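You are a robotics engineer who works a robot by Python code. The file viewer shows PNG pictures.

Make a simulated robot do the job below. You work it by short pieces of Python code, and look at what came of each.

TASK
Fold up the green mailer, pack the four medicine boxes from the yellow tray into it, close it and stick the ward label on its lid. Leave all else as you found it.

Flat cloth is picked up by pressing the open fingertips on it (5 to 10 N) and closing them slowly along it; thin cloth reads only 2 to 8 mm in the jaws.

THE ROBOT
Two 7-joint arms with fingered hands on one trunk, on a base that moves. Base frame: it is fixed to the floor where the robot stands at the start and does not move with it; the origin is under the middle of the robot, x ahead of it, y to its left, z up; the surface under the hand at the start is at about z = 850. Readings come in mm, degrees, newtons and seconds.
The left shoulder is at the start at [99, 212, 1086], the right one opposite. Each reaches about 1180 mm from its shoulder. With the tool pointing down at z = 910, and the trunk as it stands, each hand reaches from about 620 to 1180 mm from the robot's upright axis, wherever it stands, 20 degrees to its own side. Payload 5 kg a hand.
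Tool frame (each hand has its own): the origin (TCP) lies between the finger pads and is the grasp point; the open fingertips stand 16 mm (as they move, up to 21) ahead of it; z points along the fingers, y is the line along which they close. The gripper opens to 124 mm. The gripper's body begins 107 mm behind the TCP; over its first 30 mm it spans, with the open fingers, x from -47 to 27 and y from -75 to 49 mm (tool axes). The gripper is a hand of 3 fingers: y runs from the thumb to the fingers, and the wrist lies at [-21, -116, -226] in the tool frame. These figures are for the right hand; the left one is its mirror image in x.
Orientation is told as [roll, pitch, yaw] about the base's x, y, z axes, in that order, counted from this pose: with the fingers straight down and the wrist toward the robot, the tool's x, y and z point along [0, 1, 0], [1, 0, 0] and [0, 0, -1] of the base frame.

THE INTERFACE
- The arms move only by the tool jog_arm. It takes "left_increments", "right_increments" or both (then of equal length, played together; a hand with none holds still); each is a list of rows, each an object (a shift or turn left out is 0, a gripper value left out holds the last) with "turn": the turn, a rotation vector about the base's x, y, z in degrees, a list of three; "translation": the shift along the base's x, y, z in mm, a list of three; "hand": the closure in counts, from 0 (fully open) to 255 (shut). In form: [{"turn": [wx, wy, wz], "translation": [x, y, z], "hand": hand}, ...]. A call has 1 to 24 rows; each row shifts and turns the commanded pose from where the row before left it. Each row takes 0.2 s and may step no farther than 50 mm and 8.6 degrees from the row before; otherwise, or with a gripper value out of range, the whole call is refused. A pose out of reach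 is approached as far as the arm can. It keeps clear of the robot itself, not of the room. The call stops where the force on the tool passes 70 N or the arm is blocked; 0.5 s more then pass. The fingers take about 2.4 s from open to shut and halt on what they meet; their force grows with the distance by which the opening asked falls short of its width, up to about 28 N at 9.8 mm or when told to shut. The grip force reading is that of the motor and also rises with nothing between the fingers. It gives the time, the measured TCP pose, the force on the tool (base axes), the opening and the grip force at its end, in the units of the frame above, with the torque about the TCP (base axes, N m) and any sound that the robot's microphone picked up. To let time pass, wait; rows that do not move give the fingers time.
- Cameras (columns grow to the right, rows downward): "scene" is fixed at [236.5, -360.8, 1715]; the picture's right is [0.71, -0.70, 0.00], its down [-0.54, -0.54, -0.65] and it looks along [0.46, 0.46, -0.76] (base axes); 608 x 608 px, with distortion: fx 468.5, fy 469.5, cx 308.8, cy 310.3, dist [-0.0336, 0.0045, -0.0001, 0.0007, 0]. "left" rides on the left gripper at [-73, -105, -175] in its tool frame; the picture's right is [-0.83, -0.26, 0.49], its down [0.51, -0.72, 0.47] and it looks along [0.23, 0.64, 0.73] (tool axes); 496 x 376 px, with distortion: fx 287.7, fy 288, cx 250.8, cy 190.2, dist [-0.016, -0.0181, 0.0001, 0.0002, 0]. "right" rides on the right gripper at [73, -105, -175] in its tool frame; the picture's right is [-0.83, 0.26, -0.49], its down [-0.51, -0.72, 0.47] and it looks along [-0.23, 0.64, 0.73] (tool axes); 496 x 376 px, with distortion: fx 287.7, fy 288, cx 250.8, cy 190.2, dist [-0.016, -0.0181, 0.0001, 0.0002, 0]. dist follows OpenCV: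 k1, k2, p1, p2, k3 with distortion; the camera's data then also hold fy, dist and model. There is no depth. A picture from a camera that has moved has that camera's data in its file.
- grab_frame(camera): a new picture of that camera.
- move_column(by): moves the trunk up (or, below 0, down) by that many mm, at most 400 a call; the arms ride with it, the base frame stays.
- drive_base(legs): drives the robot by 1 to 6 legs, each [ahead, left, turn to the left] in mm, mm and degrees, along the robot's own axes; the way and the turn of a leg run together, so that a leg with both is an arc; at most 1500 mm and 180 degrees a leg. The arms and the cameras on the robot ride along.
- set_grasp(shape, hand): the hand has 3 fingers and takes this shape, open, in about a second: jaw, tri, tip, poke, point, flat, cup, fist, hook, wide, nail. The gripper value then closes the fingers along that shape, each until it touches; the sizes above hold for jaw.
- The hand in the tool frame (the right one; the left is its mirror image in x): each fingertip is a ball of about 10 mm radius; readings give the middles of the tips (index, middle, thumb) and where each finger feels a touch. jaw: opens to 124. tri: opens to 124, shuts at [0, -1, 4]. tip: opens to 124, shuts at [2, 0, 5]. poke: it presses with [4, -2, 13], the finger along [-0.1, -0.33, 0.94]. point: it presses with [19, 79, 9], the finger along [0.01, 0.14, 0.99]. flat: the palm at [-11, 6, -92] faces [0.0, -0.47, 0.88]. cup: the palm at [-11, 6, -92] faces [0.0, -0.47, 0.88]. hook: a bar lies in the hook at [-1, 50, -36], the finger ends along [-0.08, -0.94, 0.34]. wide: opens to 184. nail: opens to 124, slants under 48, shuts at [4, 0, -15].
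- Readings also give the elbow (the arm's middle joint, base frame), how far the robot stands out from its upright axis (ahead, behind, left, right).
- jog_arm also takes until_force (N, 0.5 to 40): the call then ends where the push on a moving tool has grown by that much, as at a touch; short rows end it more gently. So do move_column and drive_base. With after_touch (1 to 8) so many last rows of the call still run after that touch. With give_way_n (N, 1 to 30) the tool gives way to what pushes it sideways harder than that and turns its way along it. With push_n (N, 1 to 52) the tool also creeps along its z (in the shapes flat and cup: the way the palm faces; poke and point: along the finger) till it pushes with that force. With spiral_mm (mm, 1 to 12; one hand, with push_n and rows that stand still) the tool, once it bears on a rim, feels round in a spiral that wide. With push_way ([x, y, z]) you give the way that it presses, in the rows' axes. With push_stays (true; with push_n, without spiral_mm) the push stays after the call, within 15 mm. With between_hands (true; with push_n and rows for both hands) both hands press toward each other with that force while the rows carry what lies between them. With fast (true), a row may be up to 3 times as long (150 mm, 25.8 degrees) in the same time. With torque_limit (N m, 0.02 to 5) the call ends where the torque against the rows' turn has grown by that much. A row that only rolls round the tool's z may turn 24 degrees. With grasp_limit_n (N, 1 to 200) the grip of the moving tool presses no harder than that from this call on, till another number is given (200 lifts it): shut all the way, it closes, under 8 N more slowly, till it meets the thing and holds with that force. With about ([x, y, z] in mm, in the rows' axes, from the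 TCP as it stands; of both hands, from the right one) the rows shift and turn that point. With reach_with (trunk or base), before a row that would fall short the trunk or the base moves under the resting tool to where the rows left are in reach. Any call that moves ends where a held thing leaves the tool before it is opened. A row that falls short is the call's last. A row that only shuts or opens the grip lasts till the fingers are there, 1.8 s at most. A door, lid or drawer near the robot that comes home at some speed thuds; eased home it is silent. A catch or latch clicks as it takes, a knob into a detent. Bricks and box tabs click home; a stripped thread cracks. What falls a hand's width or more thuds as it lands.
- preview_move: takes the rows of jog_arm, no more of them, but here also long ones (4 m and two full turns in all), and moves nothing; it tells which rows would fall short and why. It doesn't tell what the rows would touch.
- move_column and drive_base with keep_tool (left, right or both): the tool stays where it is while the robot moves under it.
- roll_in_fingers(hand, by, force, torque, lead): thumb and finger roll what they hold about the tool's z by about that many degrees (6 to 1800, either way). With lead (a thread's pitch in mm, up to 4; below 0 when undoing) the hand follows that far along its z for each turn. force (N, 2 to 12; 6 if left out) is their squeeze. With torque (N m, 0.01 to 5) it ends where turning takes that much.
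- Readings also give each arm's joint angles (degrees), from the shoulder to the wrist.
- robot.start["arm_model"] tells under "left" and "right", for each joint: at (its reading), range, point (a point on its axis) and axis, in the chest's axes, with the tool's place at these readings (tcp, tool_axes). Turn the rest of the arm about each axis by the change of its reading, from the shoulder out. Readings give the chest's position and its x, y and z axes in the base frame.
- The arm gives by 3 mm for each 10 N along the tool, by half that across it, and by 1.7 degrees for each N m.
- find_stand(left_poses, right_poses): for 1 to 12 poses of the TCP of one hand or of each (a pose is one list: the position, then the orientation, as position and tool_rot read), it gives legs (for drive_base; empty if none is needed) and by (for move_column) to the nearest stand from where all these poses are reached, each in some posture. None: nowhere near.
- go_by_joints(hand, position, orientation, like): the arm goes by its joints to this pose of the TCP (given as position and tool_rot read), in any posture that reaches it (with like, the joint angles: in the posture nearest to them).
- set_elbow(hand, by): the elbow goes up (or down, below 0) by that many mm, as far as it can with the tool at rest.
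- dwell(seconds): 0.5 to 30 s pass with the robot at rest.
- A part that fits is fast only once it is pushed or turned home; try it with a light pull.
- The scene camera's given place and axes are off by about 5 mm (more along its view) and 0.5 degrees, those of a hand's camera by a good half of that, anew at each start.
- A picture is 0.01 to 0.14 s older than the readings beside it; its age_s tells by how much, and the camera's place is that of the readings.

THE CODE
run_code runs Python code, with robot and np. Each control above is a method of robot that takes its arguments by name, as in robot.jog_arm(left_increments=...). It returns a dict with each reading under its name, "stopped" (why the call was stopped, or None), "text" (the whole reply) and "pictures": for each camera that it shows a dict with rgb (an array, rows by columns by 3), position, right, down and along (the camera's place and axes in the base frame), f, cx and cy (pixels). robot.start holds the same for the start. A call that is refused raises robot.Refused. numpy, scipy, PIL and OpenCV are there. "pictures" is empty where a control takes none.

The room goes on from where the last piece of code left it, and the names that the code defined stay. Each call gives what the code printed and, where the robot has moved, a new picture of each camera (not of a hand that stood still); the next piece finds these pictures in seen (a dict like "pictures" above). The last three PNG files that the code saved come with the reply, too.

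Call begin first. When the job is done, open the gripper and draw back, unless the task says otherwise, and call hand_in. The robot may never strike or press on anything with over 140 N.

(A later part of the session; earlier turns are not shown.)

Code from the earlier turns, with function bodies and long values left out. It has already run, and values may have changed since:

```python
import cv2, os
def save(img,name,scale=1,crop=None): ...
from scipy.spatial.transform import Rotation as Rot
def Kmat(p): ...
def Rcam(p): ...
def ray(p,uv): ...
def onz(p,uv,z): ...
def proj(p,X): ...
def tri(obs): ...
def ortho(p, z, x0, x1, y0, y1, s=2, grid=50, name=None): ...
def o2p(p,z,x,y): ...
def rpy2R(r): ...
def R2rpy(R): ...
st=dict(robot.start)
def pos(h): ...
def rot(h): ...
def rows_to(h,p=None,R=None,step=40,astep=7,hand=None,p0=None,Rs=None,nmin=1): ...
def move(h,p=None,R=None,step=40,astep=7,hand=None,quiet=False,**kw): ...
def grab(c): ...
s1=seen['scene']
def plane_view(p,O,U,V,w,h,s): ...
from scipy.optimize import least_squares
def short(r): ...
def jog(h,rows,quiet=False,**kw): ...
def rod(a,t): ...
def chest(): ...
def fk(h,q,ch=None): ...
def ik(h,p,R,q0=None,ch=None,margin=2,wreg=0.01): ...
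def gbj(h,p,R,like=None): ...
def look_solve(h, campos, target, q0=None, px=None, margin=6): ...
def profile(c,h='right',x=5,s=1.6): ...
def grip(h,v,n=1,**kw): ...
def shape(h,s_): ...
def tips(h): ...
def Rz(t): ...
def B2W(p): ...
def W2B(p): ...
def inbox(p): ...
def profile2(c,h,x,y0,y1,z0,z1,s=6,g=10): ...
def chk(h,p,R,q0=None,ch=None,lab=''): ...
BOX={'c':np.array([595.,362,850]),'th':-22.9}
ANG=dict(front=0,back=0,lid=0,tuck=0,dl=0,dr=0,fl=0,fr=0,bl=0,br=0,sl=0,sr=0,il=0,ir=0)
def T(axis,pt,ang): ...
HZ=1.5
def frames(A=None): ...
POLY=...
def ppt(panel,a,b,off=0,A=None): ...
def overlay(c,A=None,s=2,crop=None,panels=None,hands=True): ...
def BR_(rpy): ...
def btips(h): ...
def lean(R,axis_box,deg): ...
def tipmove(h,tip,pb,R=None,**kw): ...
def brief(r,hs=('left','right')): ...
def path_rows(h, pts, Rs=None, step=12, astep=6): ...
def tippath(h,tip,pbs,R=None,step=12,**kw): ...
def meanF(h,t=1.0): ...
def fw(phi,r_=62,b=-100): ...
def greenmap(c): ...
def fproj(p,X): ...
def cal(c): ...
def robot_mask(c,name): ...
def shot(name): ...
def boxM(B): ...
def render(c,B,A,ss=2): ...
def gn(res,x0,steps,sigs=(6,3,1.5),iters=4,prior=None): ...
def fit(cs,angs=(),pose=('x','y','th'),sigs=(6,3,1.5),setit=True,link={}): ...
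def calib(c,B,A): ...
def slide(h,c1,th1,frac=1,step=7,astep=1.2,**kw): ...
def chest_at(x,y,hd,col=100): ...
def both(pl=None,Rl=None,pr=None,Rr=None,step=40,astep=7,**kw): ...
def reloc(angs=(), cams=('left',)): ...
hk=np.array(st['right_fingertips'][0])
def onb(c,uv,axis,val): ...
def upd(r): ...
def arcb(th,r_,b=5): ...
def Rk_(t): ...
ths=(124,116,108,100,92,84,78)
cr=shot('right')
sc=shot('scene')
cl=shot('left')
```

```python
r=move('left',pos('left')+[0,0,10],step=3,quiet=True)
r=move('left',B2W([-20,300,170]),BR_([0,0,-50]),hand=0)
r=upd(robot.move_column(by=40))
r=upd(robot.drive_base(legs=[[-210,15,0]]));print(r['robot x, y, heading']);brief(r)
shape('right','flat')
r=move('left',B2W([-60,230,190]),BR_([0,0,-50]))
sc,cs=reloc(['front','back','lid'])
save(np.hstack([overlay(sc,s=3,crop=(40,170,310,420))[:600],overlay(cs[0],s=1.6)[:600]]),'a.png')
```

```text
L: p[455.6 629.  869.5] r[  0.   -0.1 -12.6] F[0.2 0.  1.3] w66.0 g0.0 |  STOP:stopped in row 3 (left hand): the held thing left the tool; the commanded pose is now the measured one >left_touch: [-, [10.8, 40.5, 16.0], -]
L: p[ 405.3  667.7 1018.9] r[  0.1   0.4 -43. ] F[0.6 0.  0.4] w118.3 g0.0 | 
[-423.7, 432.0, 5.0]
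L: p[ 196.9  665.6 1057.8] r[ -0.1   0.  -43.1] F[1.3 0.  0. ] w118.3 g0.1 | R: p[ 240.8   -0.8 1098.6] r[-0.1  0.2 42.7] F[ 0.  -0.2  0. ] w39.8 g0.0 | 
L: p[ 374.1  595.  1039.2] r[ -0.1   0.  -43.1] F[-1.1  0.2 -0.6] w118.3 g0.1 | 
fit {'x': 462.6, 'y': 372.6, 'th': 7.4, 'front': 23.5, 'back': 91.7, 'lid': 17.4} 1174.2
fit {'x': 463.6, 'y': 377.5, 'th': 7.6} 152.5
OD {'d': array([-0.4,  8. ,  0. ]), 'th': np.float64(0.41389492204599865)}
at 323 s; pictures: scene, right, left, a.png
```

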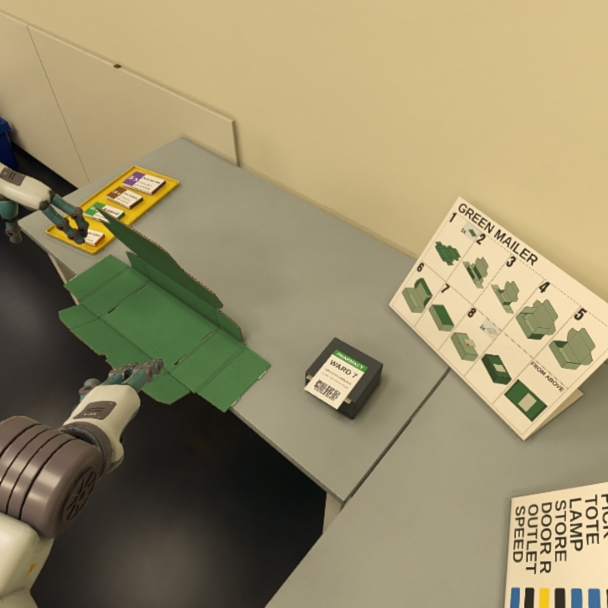

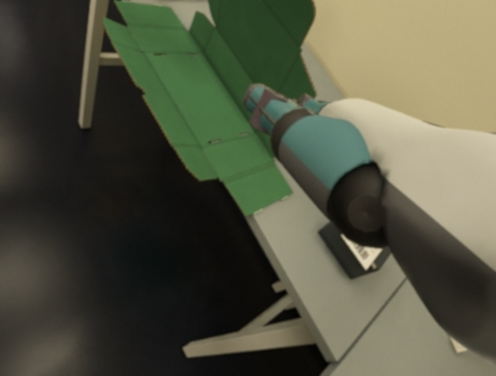

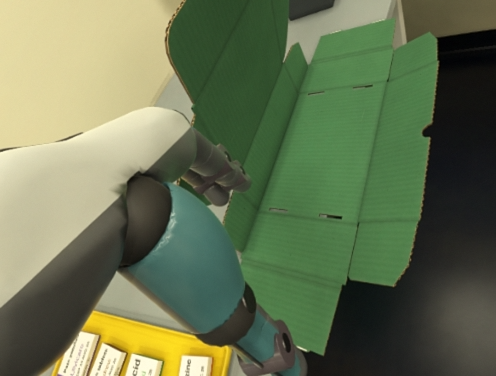

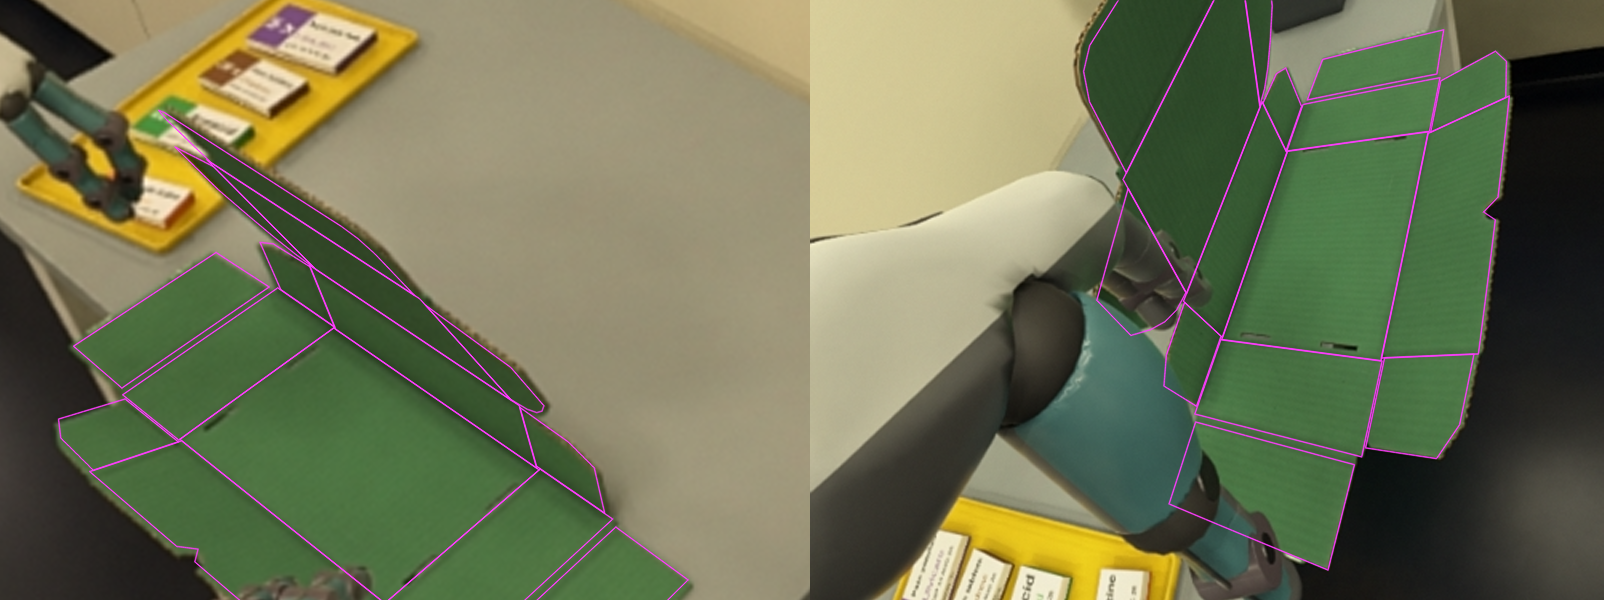

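```python
def two_link(A_,B_,l1,l2,bulge):
    d=B_-A_;L=np.linalg.norm(d);e=d/L
    if L>=l1+l2: return A_+e*L*l1/(l1+l2)
    x=(l1*l1-l2*l2+L*L)/(2*L);hh=np.sqrt(max(l1*l1-x*x,0));n=np.array(bulge,float);n=n-e*(n@e);n/=np.linalg.norm(n)
    return A_+e*x+n*hh
def hand_spheres(h,ft=None):
    sx=np.array([1 if h=='right' else -1,1,1]);ft=np.array(st[h+'_fingertips'] if ft is None else ft)*sx
    A=lambda *v:np.array(v,float);caps=[]
    caps+=[('wrist',A(-21,-116,-226),A(-21,-116,-226),56),('root',A(-21,-100,-205),A(-21,-78,-175),42),('palm',A(-2,-55,-145),A(10,25,-110),20),('palm',A(-22,-55,-145),A(-20,28,-112),19),('cam',A(73,-105,-175),A(30,-120,-215),22)]
    for i,(nm,K) in enumerate((('index',A(12,38,-103)),('middle',A(-16,42,-107)))):
        Pp=two_link(K,ft[i],57+6*i,52+2*i,[0,1,-.3]);caps+=[(nm,K,Pp,12),(nm+'T',Pp,ft[i],10.5)]
    K=A(10,-38,-122);Pp=two_link(K,ft[2],62,70,[.3,-1,0]);caps+=[('thumb',K,K*.3+Pp*.7,21),('thumb',Pp,Pp,16),('thumbT',Pp,ft[2],11)]
    P_=[];Rr=[];N=[]
    for nm,a,b,r_ in caps:
        n=int(np.linalg.norm(b-a)/8)+1
        for x in np.linspace(a,b,n): P_.append(x*sx);Rr.append(r_);N.append(nm)
    return np.array(P_),np.array(Rr),N
def polydist(Q,pl):
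    pl=np.array(pl,float);a=pl;b=np.roll(pl,-1,0);d=b-a
    t=np.clip(((Q[:,None,:2]-a)*d).sum(2)/(d*d).sum(1),0,1);e=np.linalg.norm(Q[:,None,:2]-a-t[...,None]*d,axis=2).min(1)
    ins=np.array([cv2.pointPolygonTest(pl.astype(np.float32),(float(q[0]),float(q[1])),False)>0 for q in Q])
    return np.hypot(np.where(ins,0,e),Q[:,2]-HZ)-1.5
def clear(h,p,R,A=None,ft=None,thr=8,skip=(),pr=True):
    S_,Rr,N=hand_spheres(h,ft);Wd=S_@R.T+p;X=(Wd-BOX['c'])@Rz(BOX['th']);F=frames(A);out={}
    for k,pl in POLY.items():
        if k in skip: continue
        Mi=np.linalg.inv(F[k]);d=polydist(X@Mi[:3,:3].T+Mi[:3,3],pl)-Rr
        for nm in set(N):
            m=min(dd for dd,n_ in zip(d,N) if n_==nm)
            if m<thr: out[k+':'+nm]=round(m)
    ont=Wd[:,0]+Rr>426-(Wd[:,1]-372)*0.09
    for nm in set(N):
        v=[w[2]-850-r_ for w,r_,n_,o in zip(Wd,Rr,N,ont) if n_==nm and o]
        if v and min(v)<thr: out['table:'+nm]=round(min(v))
    if pr: print(h,W2B(p).round(),out)
    return out
def handgap(pl,Rl,pr_,Rr_,ftl=None,ftr=None):
    a,ra,na=hand_spheres('left',ftl);b,rb,nb=hand_spheres('right',ftr)
    D=np.linalg.norm((a@Rl.T+pl)[:,None]-(b@Rr_.T+pr_)[None],axis=2)-ra[:,None]-rb[None];i,j=np.unravel_index(D.argmin(),D.shape);return round(D.min()),na[i],nb[j]
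def move(h,p=None,R=None,step=40,astep=7,hand=None,quiet=False,**kw):
    if R is not None and np.shape(R)==(3,): R=rpy2R(R)
    p=pos(h) if p is None else np.array(p,float);R=rot(h) if R is None else R
    r=jog(h,rows_to(h,p,R,step,astep,hand),quiet,**kw)
    if r['stopped'] and 'held thing left' in r['stopped'] and not HOLD.get(h):
        r=jog(h,rows_to(h,p,R,step,astep,hand),quiet,**kw)
    if short(r): raise RuntimeError('out of reach')
    return r
HOLD={}
Rhold=BR_([0,0,-87])@Rot.from_euler('y',13,degrees=True).as_matrix()
clear('left',B2W([10,10,15]),Rhold,{'front':122});clear('left',B2W([-15,60,80]),Rhold)
chk('left',B2W([10,10,15]),Rhold,st['left_joint angles'])
Rp=BR_([0,-22,20]);mid=np.array(st['right_fingertips'][1])
for ph in (10,60,90,122):
    p_=B2W(fw(ph,62,-22))-Rp@mid;clear('right',p_,Rp,{'front':ph});chk('right',p_,Rp,[60,50,-55,130,0,-70,60]);print(handgap(B2W([10,10,15]),Rhold,p_,Rp))
```

```text
left [10. 10. 15.] {'base:thumbT': -1, 'base:middleT': 1, 'base:indexT': -4, 'front:thumb': 5, 'lid:wrist': -1, 'lid:root': 4, 'tuck:wrist': -11, 'tuck:root': 3, 'dl:wrist': 4, 'dl:root': 6, 'table:thumbT': 2, 'table:middleT': 4, 'table:indexT': -1}
left [-15.  60.  80.] {}
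 left [472.1 388.7 865. ] [ 13.    0.  -79.4] q [ 83.   6. -47.  61.  62. -69. -54.] err 0.0 0.0 elb [  37.  707. 1024.] wr [ 421.  497. 1090.]
right [-253.  -47.  -71.] {'front:middleT': -3, 'front:indexT': 8}
 right [219.4 297.6 778.9] [  0.  -22.   27.6] q [ 51.  62. -59. 122.   2. -37.  61.] err 0.0 0.0 elb [-183. -169. 1040.] wr [ 59. 190. 945.]
(126, 'index', 'middleT')
right [-231.  -47.  -22.] {'front:middleT': 0}
 right [240.9 300.5 827.6] [  0.  -22.   27.6] q [ 56.  63. -59. 123.  11. -39.  57.] err 0.0 0.0 elb [-165. -170. 1058.] wr [ 81. 193. 993.]
(90, 'palm', 'middleT')
right [-201.  -47.   -8.] {'front:middleT': 0}
 right [270.1 304.4 841.9] [  0.  -22.   27.6] q [ 60.  61. -59. 121.  16. -40.  53.] err 0.0 0.0 elb [-146. -161. 1057.] wr [ 110.  197. 1008.]
(58, 'palm', 'middleT')
right [-167.  -47.  -11.] {'front:middleT': 0}
 right [304.4 309.  838.9] [  0.  -22.   27.6] q [ 63.  58. -60. 116.  19. -38.  50.] err 0.0 0.0 elb [-126. -147. 1050.] wr [ 144.  201. 1004.]
(28, 'index', 'middleT')
at 323 s; pictures: none, as the robot has not moved
```

```python
Rhold=BR_([0,0,-90])@Rot.from_euler('y',17,degrees=True).as_matrix()
clear('left',B2W([11,10,15]),Rhold,{'front':118})
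r=move('left',B2W([-70,60,110]),Rhold)
r=move('left',B2W([-10,10,55]),Rhold,step=20)
r=move('left',B2W([11,10,26]),Rhold,step=10)
r=move('left',B2W([11,10,5]),step=4,until_force=5)
r=jog('left',[{}]*8,push_n=20,push_way=[0,0,-1],push_stays=True);print(btips('left'))
r=tipmove('right',mid,(-230,-200,150),Rp)
r=tipmove('right',mid,(-215,-50,30),Rp)
r=tipmove('right',mid,(-190,-35,0),Rp,step=15);print(st['right_joint angles'],btips('right'))
```

```text
left [11. 10. 15.] {'base:thumbT': -1, 'base:middleT': 2, 'base:indexT': -5, 'front:thumb': 7, 'lid:wrist': 7, 'tuck:wrist': -2, 'table:thumbT': 2, 'table:middleT': 5, 'table:indexT': -2}
L: p[385.8 427.1 959.7] r[ 17.   -0.1 -82.6] F[-0.3  0.3 -0.2] w118.3 g0.0 | 
L: p[451.2 386.4 905.8] r[ 17.1   0.2 -82.1] F[-0.5  0.6  0.3] w118.3 g0.1 | 
L: p[473.9 389.4 875.8] r[ 17.    0.3 -82.6] F[-0.1  0.4 -1.3] w118.3 g0.0 | 
L: p[472.7 388.2 865.5] r[ 17.   -0.5 -82.7] F[ 0.2 -0.7  2.3] w115.9 g0.1 |  STOP:stopped in row 5 (left hand): the force on the tool changed by as much as was asked; the commanded pose now li >left_touch: [[-13.2, 76.1, 10.6], -, -]
L: p[472.8 385.8 866.2] r[ 17.3  -1.6 -82.9] F[ 1.  -1.9 19.8] w113.5 g0.0 |  >left_mean force: [-0.63, 1.43, 16.67] >left_still pressing with: 20 >left_touch: [[-13.5, 75.6, 12.0], -, [-4.7, -81.3, 9.9]]
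[[  3.4 -62.5  11.5]
 [ 26.5 -65.4  18.5]
 [ 12.4  81.1  12.7]]
R: p[155.6 110.  928.6] r[ -0.1 -22.2  28. ] F[0.  0.4 0.3] w0.0 g0.0 | 
R: p[152.8 258.7 808.2] r[  0.  -22.1  27.4] F[ 0.3 -0.1 -0.4] w0.0 g0.0 | 
R: p[173.1 280.1 779.4] r[ -0.2 -21.8  27.4] F[ 0.7 -0.3  0.5] w0.0 g0.0 | 
[66.5, 69.2, -81.8, 126.7, -10.4, -38.2, 80.5] [[-213.6   -9.8    0.9]
 [-190.1  -33.5    0.6]
 [-278.8    5.2    8.6]]
at 338 s; pictures: scene, right, left
```

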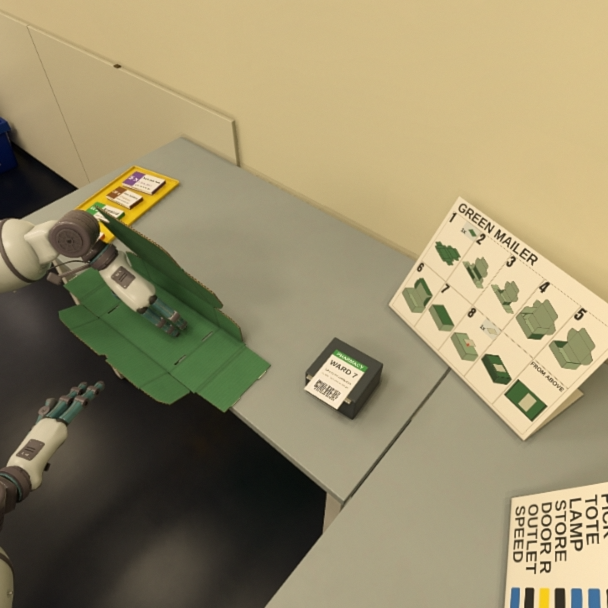

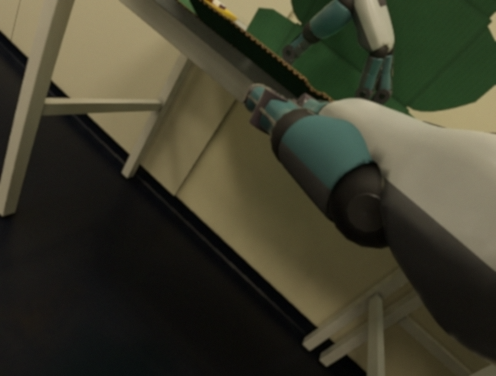

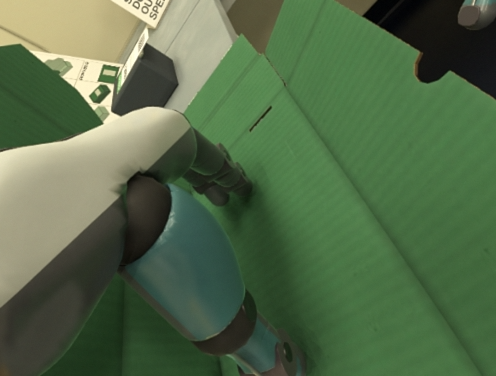

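```python
r=tippath('right',mid,[fw(10,64,-24)]+[fw(p,64,-24) for p in (22,35,48,60)],Rp,step=8);print(meanF('right'),btips('right')[1],btips('left')[[0,2]].ravel())
r=tippath('right',mid,[fw(p,64,-24) for p in (70,80,90,100,112)],Rp,step=8);print(meanF('right'),btips('right')[1],btips('left')[[0,2]].ravel())
cr=shot('right');sc=shot('scene');cl=shot('left');ANG['front']=108
fit([sc,cl],['front','back','lid'],sigs=(3,1.5));
save(np.hstack([overlay(sc,s=3,crop=(40,190,310,420))[:600],overlay(cl,s=1.6)[:600]]),'a.png')
```

```text
R: p[239.8 297.  827.3] r[  0.3 -21.3  27.9] F[-3.  -1.  -3.7] w0.0 g0.1 |  >right_touch: [-, [-19.7, 138.9, -18.9], -]
[-2.6 -0.1 -3.9] [-120.3  -25.    49.3] [  3.5 -59.8  11.2   9.9  78.1  13.9]
R: p[295.8 306.9 847. ] r[ -0.3 -22.8  27.9] F[-1.8 -0.7  0.9] w0.0 g0.0 |  >right_touch: [-, [-18.4, 139.6, -21.3], -]
[-2.3  0.4  0.9] [-66.3 -21.8  73.4] [  3.4 -60.2  10.8   9.7  78.4  14.1]
fit {'x': 465.4, 'y': 383.9, 'th': 7.7, 'front': 102.0, 'back': 91.4, 'lid': 18.0} 2110.2
at 348 s; pictures: scene, right, a.png
```

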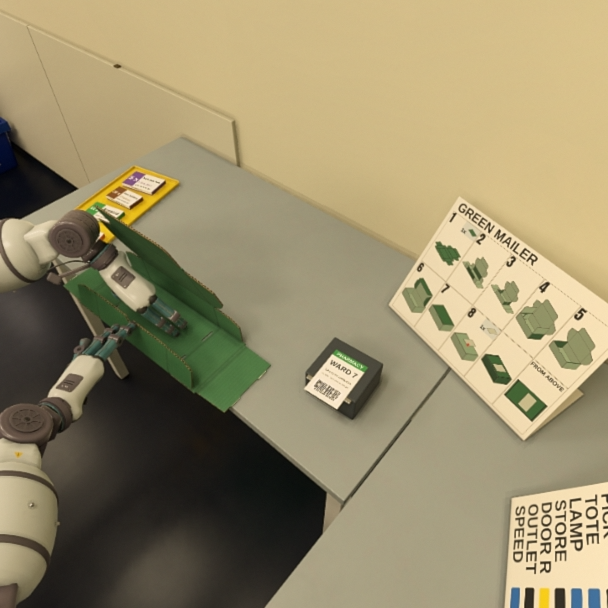

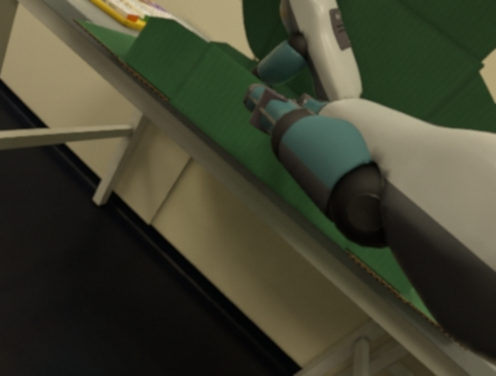

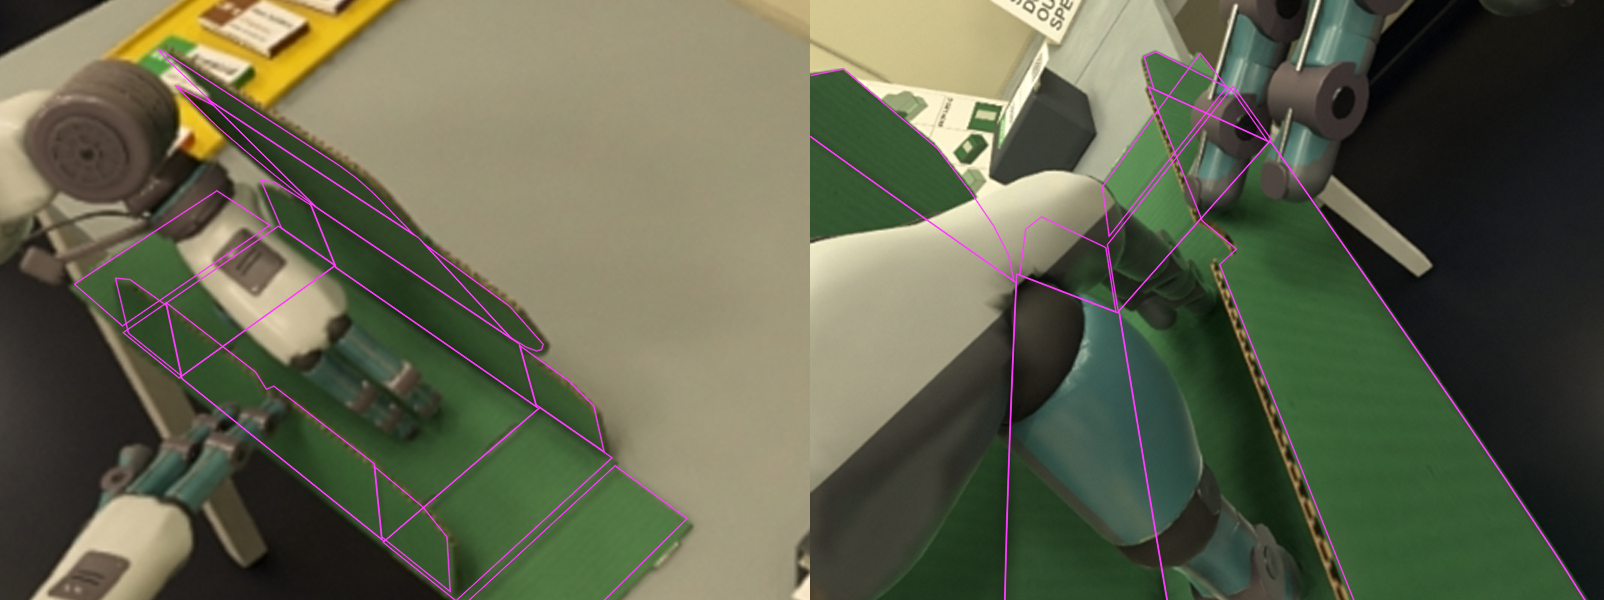

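```python
BOX['c'][:2]=[464.5,379];BOX['th']=7.6
r=tippath('right',mid,[fw(113,58,-24),fw(121,57,-24)],Rp,step=5);print(meanF('right'),btips('right')[1],btips('left')[[0,2]].ravel())
t=btips('right')[1];print('angle',np.degrees(np.arctan2(t[2]-1.5,-(t[0]+79))+np.arcsin(12/np.hypot(t[2]-1.5,t[0]+79))))
cl_load=shot('left')
r=tippath('right',mid,[fw(p,60,-24) for p in (105,90,75)],Rp,step=8)
r=tipmove('right',mid,(-190,-90,110),Rp)
upd(robot.dwell(seconds=2))
cr=shot('right');sc=shot('scene');cl=shot('left');ANG['front']=88
fit([sc,cr],['front','back','lid'],sigs=(3,1.5));
save(np.hstack([overlay(sc,s=3,crop=(40,190,310,420))[:600],overlay(cl,s=1.6)[:600]]),'a.png')
```

```text
R: p[303.5 308.9 841. ] r[  0.1 -23.8  27.4] F[ 1.5  0.5 11.8] w0.0 g0.1 |  >right_touch: [-, [-16.1, 144.0, -25.9], -]
[ 1.8  0.4 12.9] [-60.7 -23.2  71.8] [  2.5 -61.7  11.2   8.3  77.1  14. ]
angle 114.11791985229452
R: p[250.8 301.4 839.6] r[  0.7 -24.4  27.2] F[-7.9 -2.6 23.7] w0.0 g0.0 |  >right_touch: [-, [-19.0, 144.0, -24.7], -]
R: p[182.6 222.8 873.4] r[ -0.4 -16.5  28. ] F[-0.2  0.  -0.6] w0.0 g0.1 | 
fit {'x': 474.2, 'y': 380.9, 'th': 6.0, 'front': 58.4, 'back': 96.0, 'lid': 9.0} 1477.7
at 360 s; pictures: scene, right, a.png
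```

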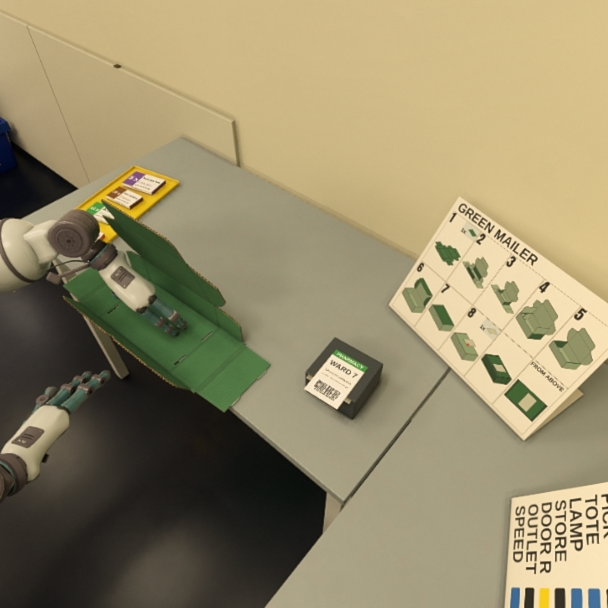

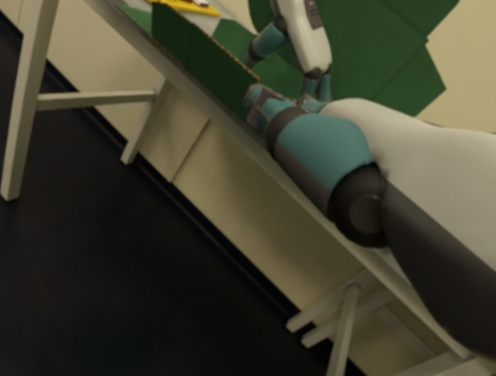

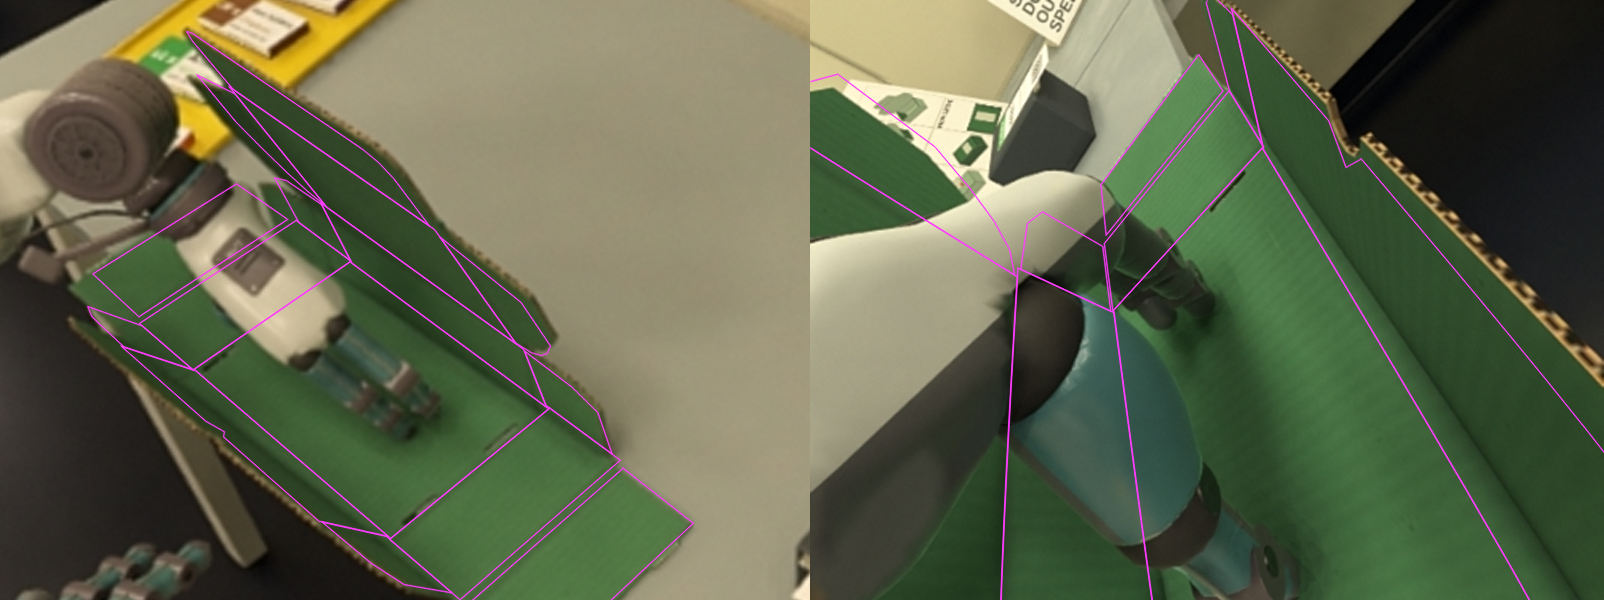

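```python
BOX['c'][:2]=[464.5,379];BOX['th']=7.6;ANG.update(front=57,back=91,lid=13)
fit([sc],['front','back','lid'],sigs=(2,1.2))
r=tipmove('right',mid,(-175,-30,25),Rp)
r=tippath('right',mid,[fw(p,54,-24) for p in (45,60,72,84,95)],Rp,step=8);print(meanF('right'),btips('right')[1])
r=tippath('right',mid,[fw(p,50,-24) for p in (104,112,120)],Rp,step=4,until_force=8);print(meanF('right'),btips('right')[1],btips('left')[[0,2]].ravel())
def fang(t): return np.degrees(np.arctan2(t[2]-1.5,-(t[0]+79))+np.arcsin(12/np.hypot(t[2]-1.5,t[0]+79)))
print(fang(btips('right')[1]))
sc=shot('scene');cl=shot('left');ANG['front']=115
save(np.hstack([overlay(sc,s=3,crop=(40,190,310,420))[:600],overlay(cl,s=1.6)[:600]]),'a.png')
```

```text
fit {'x': 465.1, 'y': 377.7, 'th': 7.5, 'front': 64.8, 'back': 90.5, 'lid': 14.4} 1218.1
R: p[192.4 286.7 803.9] r[ -0.1 -21.9  27.4] F[ 0.1 -0.8  0.1] w0.0 g0.1 | 
R: p[274.9 303.3 834.2] r[ -0.2 -22.1  27.6] F[-2.   0.4 -0.6] w0.0 g0.0 |  >right_touch: [-, [-20.5, 141.8, -22.2], -]
[-1.8 -0.  -0.1] [-87.2 -23.8  59.3]
R: p[299.3 304.5 829.5] r[ -0.3 -22.7  27.9] F[-2.7 -1.5  1.6] w0.0 g0.1 |  >right_touch: [-, [-19.7, 141.9, -21.9], -]
[-3.  -0.1  1.4] [-64.1 -25.   52.1] [  0.6 -57.2  10.7   7.3  75.4  13.9]
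119.53956913555515
at 371 s; pictures: scene, right, a.png
```

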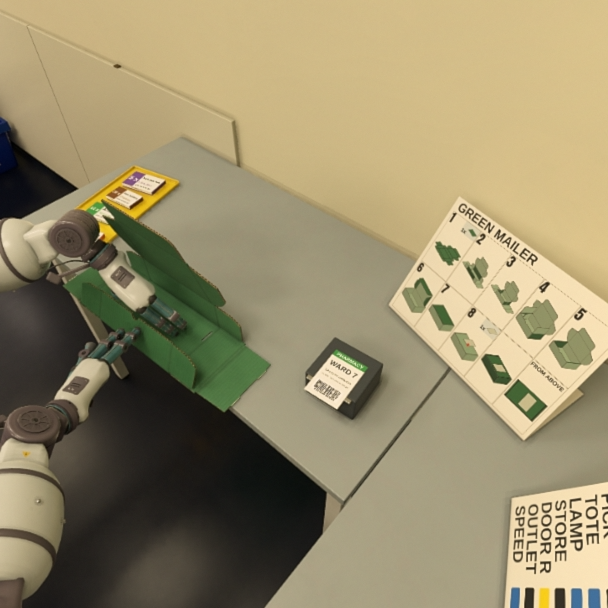

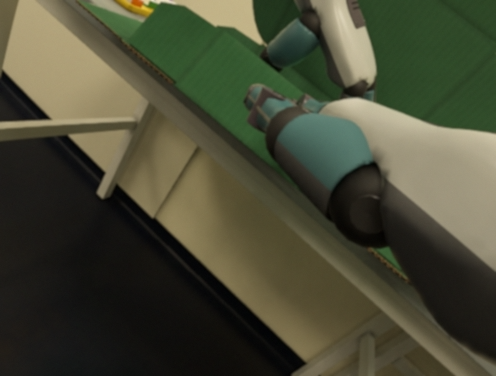

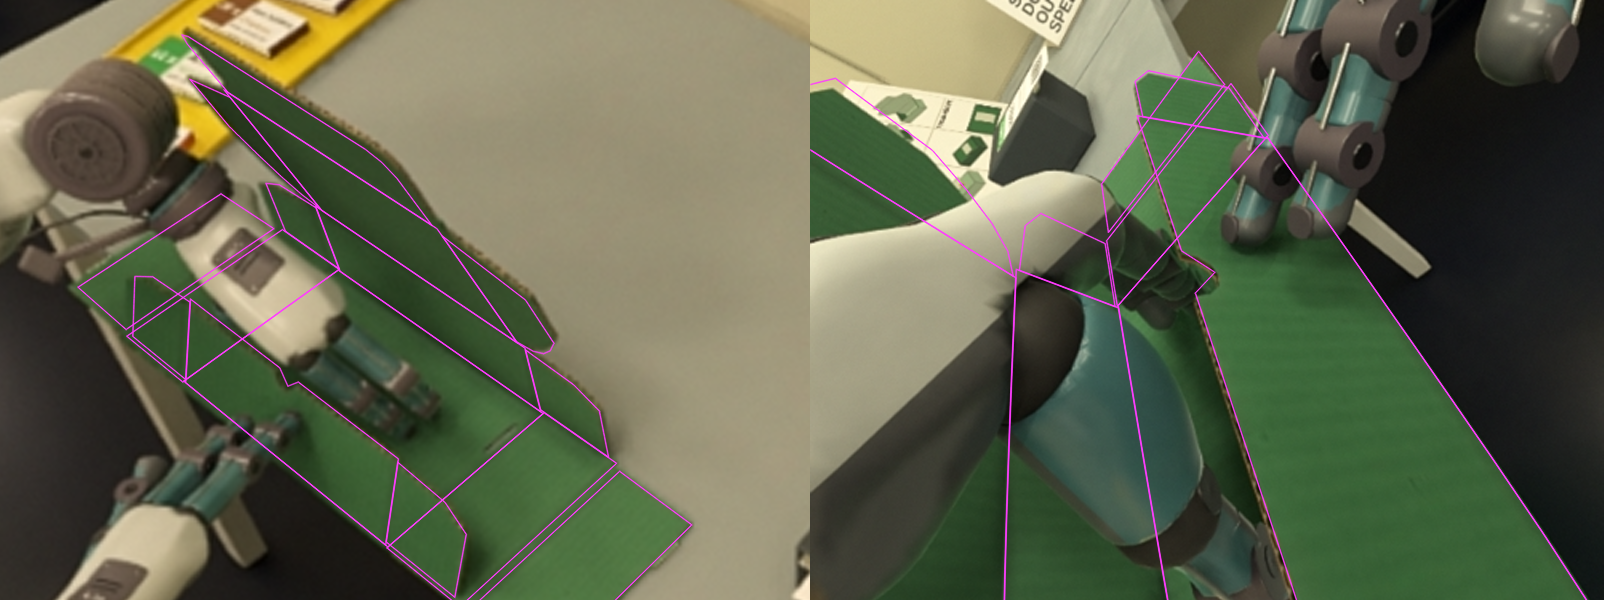

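```python
r=tipmove('right',mid,(-125,-30,48),Rp,step=6)
r=tipmove('right',mid,(-170,-60,60),Rp)
upd(robot.dwell(seconds=2))
sc=shot('scene');cl=shot('left');ANG['front']=88
def solve_ang(name,obs,A0=None):
    # obs: list of (cam,panel,(a,b),uv)
    names=[name] if isinstance(name,str) else name
    def f(x):
        A=dict(zip(names,x));return np.concatenate([proj(c,B2W(ppt(pn,ab[0],ab[1],0,A)))[0]-uv for c,pn,ab,uv in obs])
    s=least_squares(f,[ANG[n] for n in names]);print(dict(zip(names,s.x.round(1))),'res',f(s.x).round(1));ANG.update(dict(zip(names,s.x)))
fit([sc,cl],['front'],pose=(),sigs=(3,1.5));
save(np.hstack([overlay(sc,s=3,crop=(40,190,310,420))[:600],overlay(cl,s=1.6)[:600]]),'a.png')
```

```text
R: p[238.3 293.7 825.5] r[  0.1 -21.1  27.2] F[-0.6 -0.1  0. ] w0.0 g0.0 | 
R: p[198.2 256.2 839.2] r[  0.1 -22.   27.7] F[ 0.   0.2 -0.5] w0.0 g0.0 | 
fit {'front': 86.0} 5456.2
at 380 s; pictures: scene, right, a.png
```

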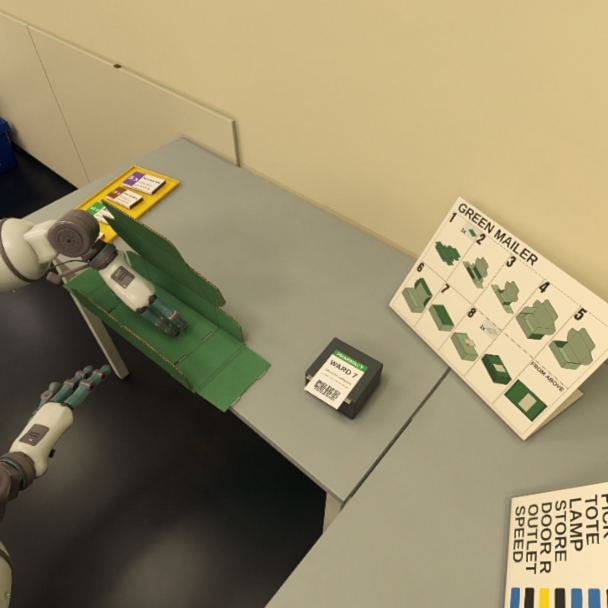

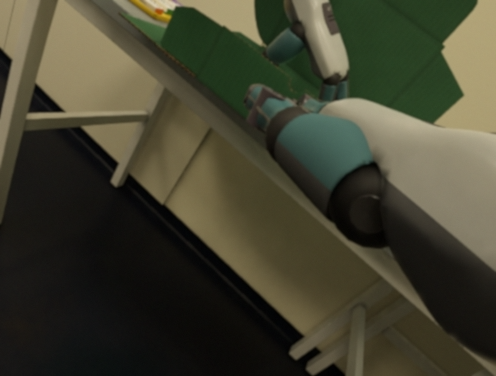

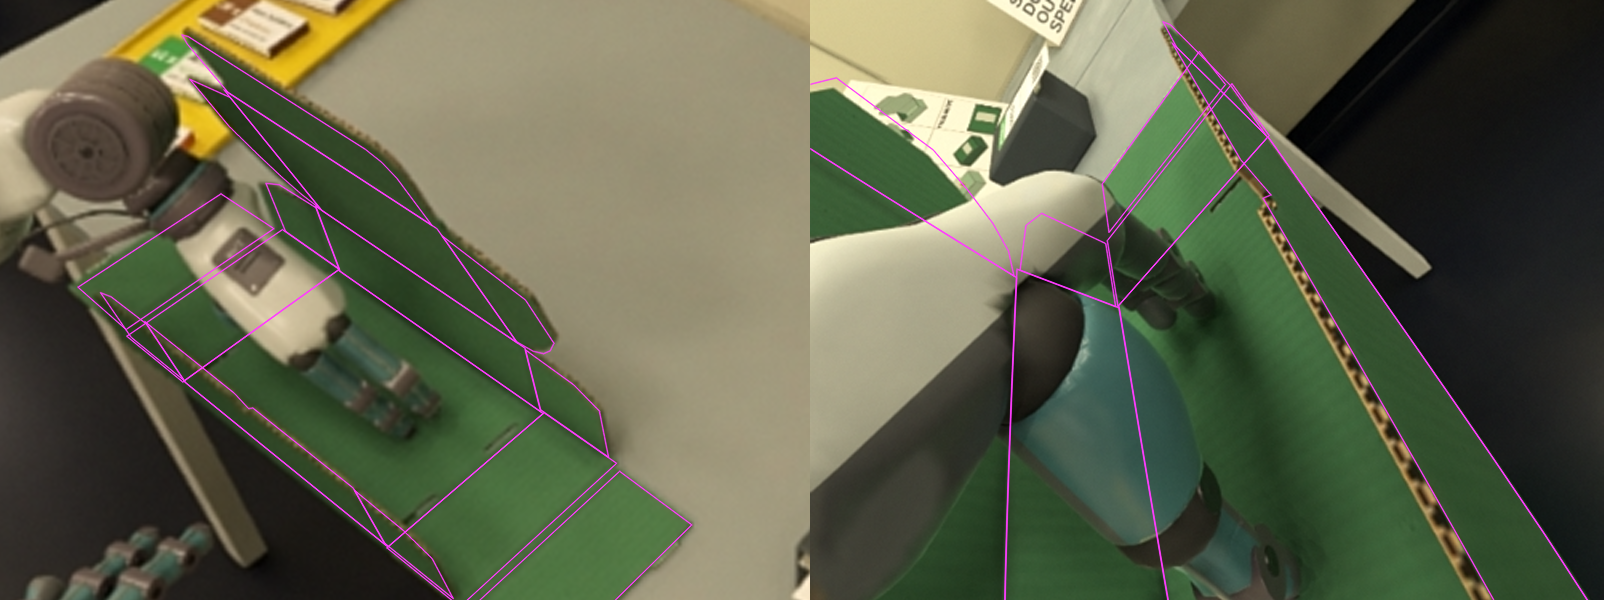

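```python
ANG['front']=87.5
r=move('left',pos('left')+[0,0,12],step=3,quiet=True)
r=move('left',B2W([0,10,105]),Rhold,step=15,quiet=True)
r=move('left',B2W([-130,150,170]),BR_([0,0,-60]))
r=move('right',[230,100,960],[0,-10,35])
r=move('right',[280,-20,1040],[0,-10,50])
r=move('left',B2W([-200,280,190]),BR_([0,0,-50]))
shape('right','point')
r=upd(robot.drive_base(legs=[[165,-20,0]]));print(r['robot x, y, heading']);brief(r)
sc,cs=reloc(['front','back','lid'])
print(st['right_fingertips'],st['right_joint angles'],st['left_joint angles'])
save(np.hstack([overlay(sc,s=3,crop=(40,170,310,420))[:600],overlay(cs[0],s=1.6)[:600]]),'a.png')
```

```text
L: p[ 316.3  508.7 1017. ] r[  0.3   0.1 -52.4] F[-0.1  0.2 -0.6] w117.8 g0.0 | 
R: p[231.4  99.5 960.9] r[  0.2 -10.2  34.9] F[-0.1 -0.4 -1. ] w0.0 g0.2 | 
R: p[ 280.   -19.2 1041.5] r[-0.1 -9.7 50.3] F[ 0.  -0.4  1.3] w0.0 g0.1 | 
L: p[ 230.3  629.4 1040. ] r[  0.2   0.  -42.6] F[-0.3 -0.2 -0.5] w117.8 g0.0 | 
[-261.1, 425.1, 5.1]
L: p[ 395.   624.5 1042.1] r[  0.1  -0.1 -42.6] F[ 0.4 -0.7  0.7] w117.8 g0.0 | R: p[ 445.3  -23.5 1040.7] r[-0.1 -9.7 50.3] F[-0.5 -0.4  0.5] w119.1 g0.0 | 
fit {'x': 463.9, 'y': 380.1, 'th': 7.7, 'front': 87.0, 'back': 89.0, 'lid': 16.2} 1348.4
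fit {'x': 464.4, 'y': 379.5, 'th': 7.8} 732.4
OD {'d': array([0.2, 7.6, 0. ]), 'th': np.float64(0.45903398719185695)}
[[19.0, 76.5, 0.0], [-13.8, -8.9, -70.4], [23.1, 37.3, -32.1]] [100.4, 86.1, -76.4, 98.0, 119.7, -51.7, -44.9] [69.4, 39.2, -28.4, 117.4, 64.6, -90.4, 3.0]
at 394 s; pictures: scene, right, left, a.png
```

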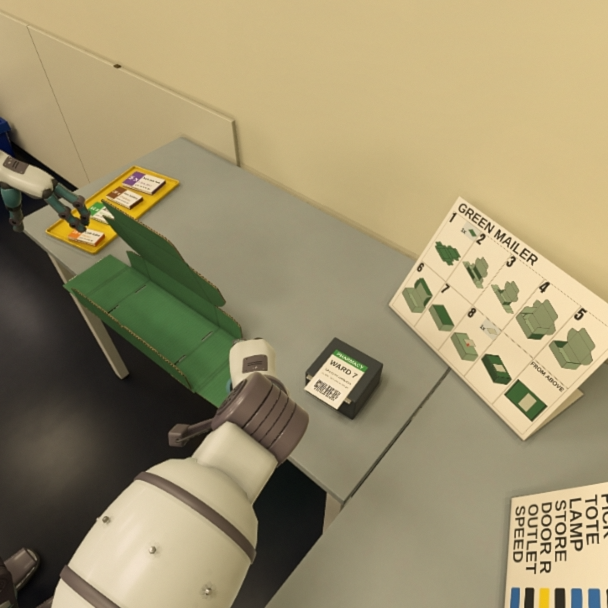

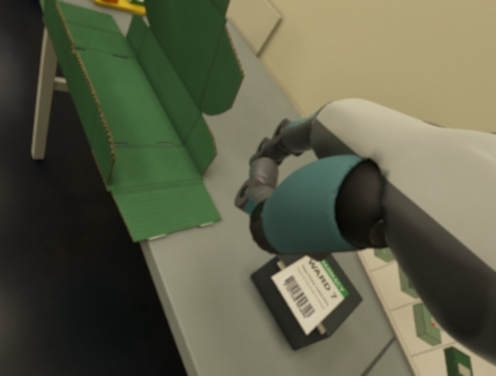

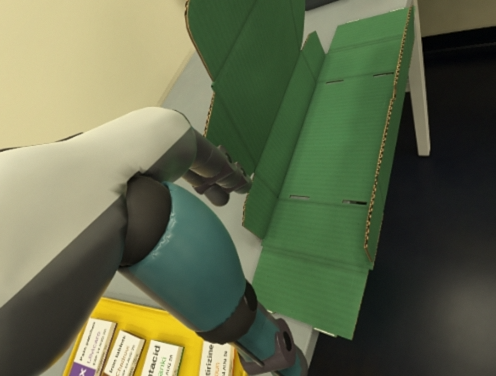

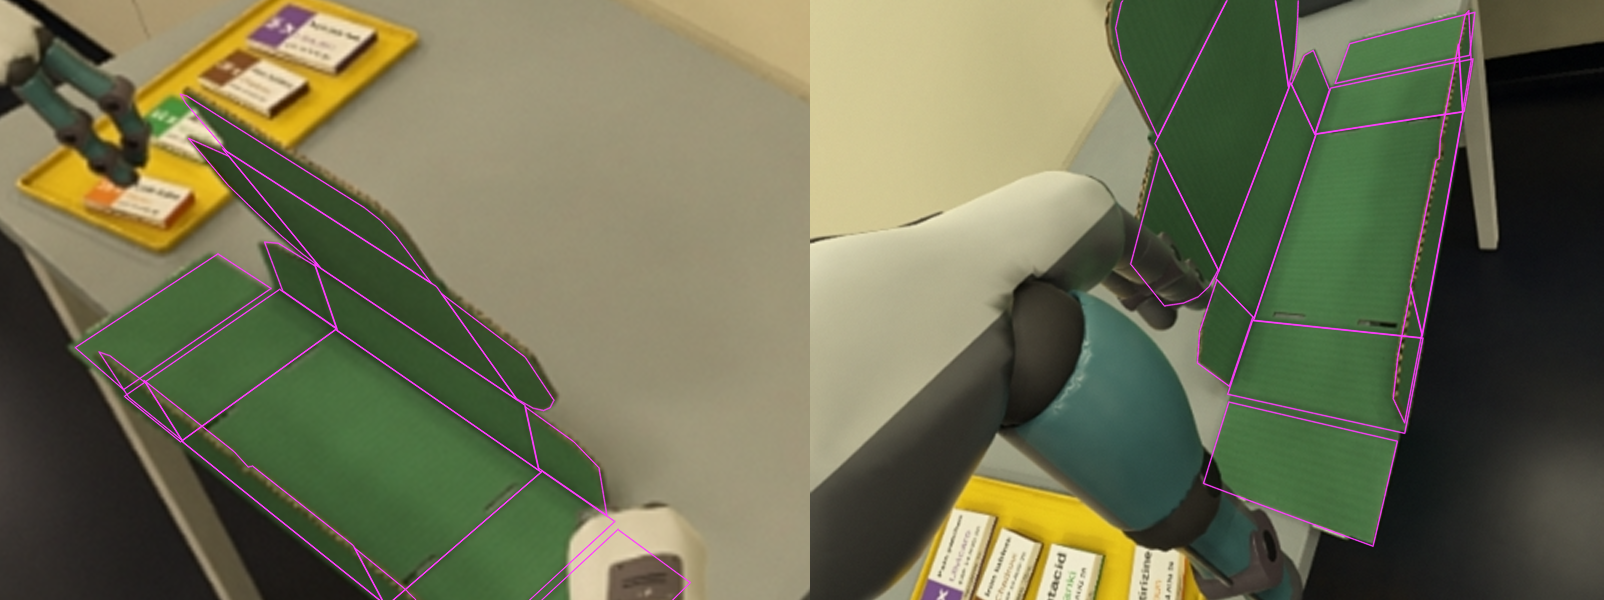

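```python
cr=shot('right');c0=cal(s1)
for a,b in [((252,273),(305,373)),((292,349),(352,405)),((362,289),(382,367))]:
    X,e=tri([(cr,a),(c0,b)]);print(X,W2B(X),np.round(e,1))
PT=np.array([[18.7,78.5,-0.6],[-14.2,-10.4,-62],[22.8,41.4,-34.4]]);ptip=PT[0]
def earpt(k,eps,rr=56,z=38):
    s=1 if k[1]=='l' else -1;f=-1 if k[0]=='f' else 1
    return ppt(k,f*(79+z),s*(123+rr),-12,{k:eps})
Rhold=BR_([0,0,-90])@Rot.from_euler('y',14,degrees=True).as_matrix();ph=B2W([5,22,15])
clear('left',ph,Rhold,{'fr':120,'br':120})
for k,yaws in (('fr',(50,65,80,85)),('br',(85,85,80,75))):
    for eps,yw in zip((0,45,90,120),yaws):
        R_=BR_([0,-25,yw]);p_=B2W(earpt(k,eps))-R_@ptip
        clear('right',p_,R_,{k:eps},PT);chk('right',p_,R_,[100,50,-60,80,100,-60,-30]);print('   gap',handgap(ph,Rhold,p_,R_,None,PT))
```

```text
[608.   19.7 852.8] [  93.5 -375.9    2.8] [13.7 13.7]
[ 621.2 -101.4  854.7] [  90.1 -497.7    4.7] [13.2 13.2]
[709.3 -88.8 930.4] [ 179.1 -497.2   80.4] [10.7 10.7]
left [ 5. 22. 15.] {'base:thumbT': -1, 'base:middleT': 1, 'base:indexT': -4, 'table:thumbT': 2, 'table:middleT': 4, 'table:indexT': -1}
right [-124. -245.    5.] {'fr:indexT': 0}
 right [374.6 119.6 855.1] [  0.  -25.   57.8] q [ 58.  83. -60. 108. 149. -24. -85.] err 0.0 0.0 elb [ -73. -242. 1196.] wr [ 286.  -61. 1011.]
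   gap (140, 'indexT', 'indexT')
right [ -63. -243.    7.] {'fr:indexT': 0}
 right [435.1 130.  857.3] [  0.  -25.   72.8] q [ 58.  69. -47.  93. 134. -50. -81.] err 0.0 0.0 elb [ -14. -203. 1110.] wr [ 396.  -68. 1013.]
   gap (115, 'indexT', 'indexT')
right [ -19. -208.    9.] {'fr:indexT': 0}
 right [473.9 170.8 858.6] [  0.  -25.   87.8] q [ 67.  57. -47.  80. 128. -69. -84.] err 0.0 0.0 elb [  62. -144. 1064.] wr [ 487.  -30. 1014.]
   gap (74, 'indexT', 'indexT')
right [ -14. -178.    9.] {'fr:indexT': 0}
 right [474.5 201.6 858.6] [ -0.  -25.   92.8] q [ 69.  53. -48.  79. 126. -72. -84.] err 0.0 0.0 elb [  83. -125. 1056.] wr [ 506.    3. 1014.]
   gap (47, 'indexT', 'indexT')
right [ 104. -251.    6.] {'br:indexT': 0}
 right [601.6 144.7 855.6] [ -0.  -25.   92.8] q [ 84.  37. -48.  39. 120. -90. -97.] err 0.0 0.0 elb [ 196.  -17. 1077.] wr [ 633.  -54. 1011.]
   gap (128, 'middleT', 'indexT')
right [  61. -243.    6.] {'br:indexT': 0}
 right [557.8 146.7 856.3] [ -0.  -25.   92.8] q [ 78.  45. -47.  55. 123. -85. -92.] err 0.0 0.0 elb [ 149.  -68. 1061.] wr [ 589.  -52. 1012.]
   gap (105, 'middleT', 'indexT')
right [  30. -208.    7.] {'br:indexT': 0}
 right [522.1 177.4 856.7] [  0.  -25.   87.8] q [ 71.  50. -47.  70. 125. -73. -85.] err 0.0 0.0 elb [ 103. -108. 1053.] wr [ 536.  -23. 1012.]
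   gap (66, 'middleT', 'indexT')
right [  25. -179.    7.] {'br:indexT': 0}
 right [513.3 205.9 856.7] [  0.  -25.   82.8] q [ 68.  52. -47.  78. 124. -64. -79.] err 0.0 0.0 elb [  86. -120. 1051.] wr [ 509.    5. 1012.]
   gap (37, 'middleT', 'indexT')
at 394 s; pictures: none, as the robot has not moved
```

```python
def zoom(c,box,s=6,g=10):
    x0,y0,x1,y1=box;im=cv2.resize(np.ascontiguousarray(c['rgb'][y0:y1,x0:x1]),None,fx=s,fy=s,interpolation=cv2.INTER_CUBIC);ov=im.copy()
    for x in range(-(-x0//g)*g,x1,g):
        u=int((x-x0+.5)*s);cv2.line(ov,(u,0),(u,im.shape[0]),(255,255,255),1)
    for y in range(-(-y0//g)*g,y1,g):
        v=int((y-y0+.5)*s);cv2.line(ov,(0,v),(im.shape[1],v),(255,255,255),1)
    im=cv2.addWeighted(im,.8,ov,.2,0)
    for x in range(-(-x0//g)*g,x1,g): cv2.putText(im,str(x),(int((x-x0+.5)*s)+1,10),0,.35,(255,0,0),1)
    for y in range(-(-y0//g)*g,y1,g): cv2.putText(im,str(y),(0,int((y-y0+.5)*s)-1),0,.35,(255,0,0),1)
    return im
save(np.hstack([zoom(c0,(290,320,400,430)),zoom(cr,(245,245,370,355))]),'a.png')
```

```text
at 394 s; pictures: a.png
```

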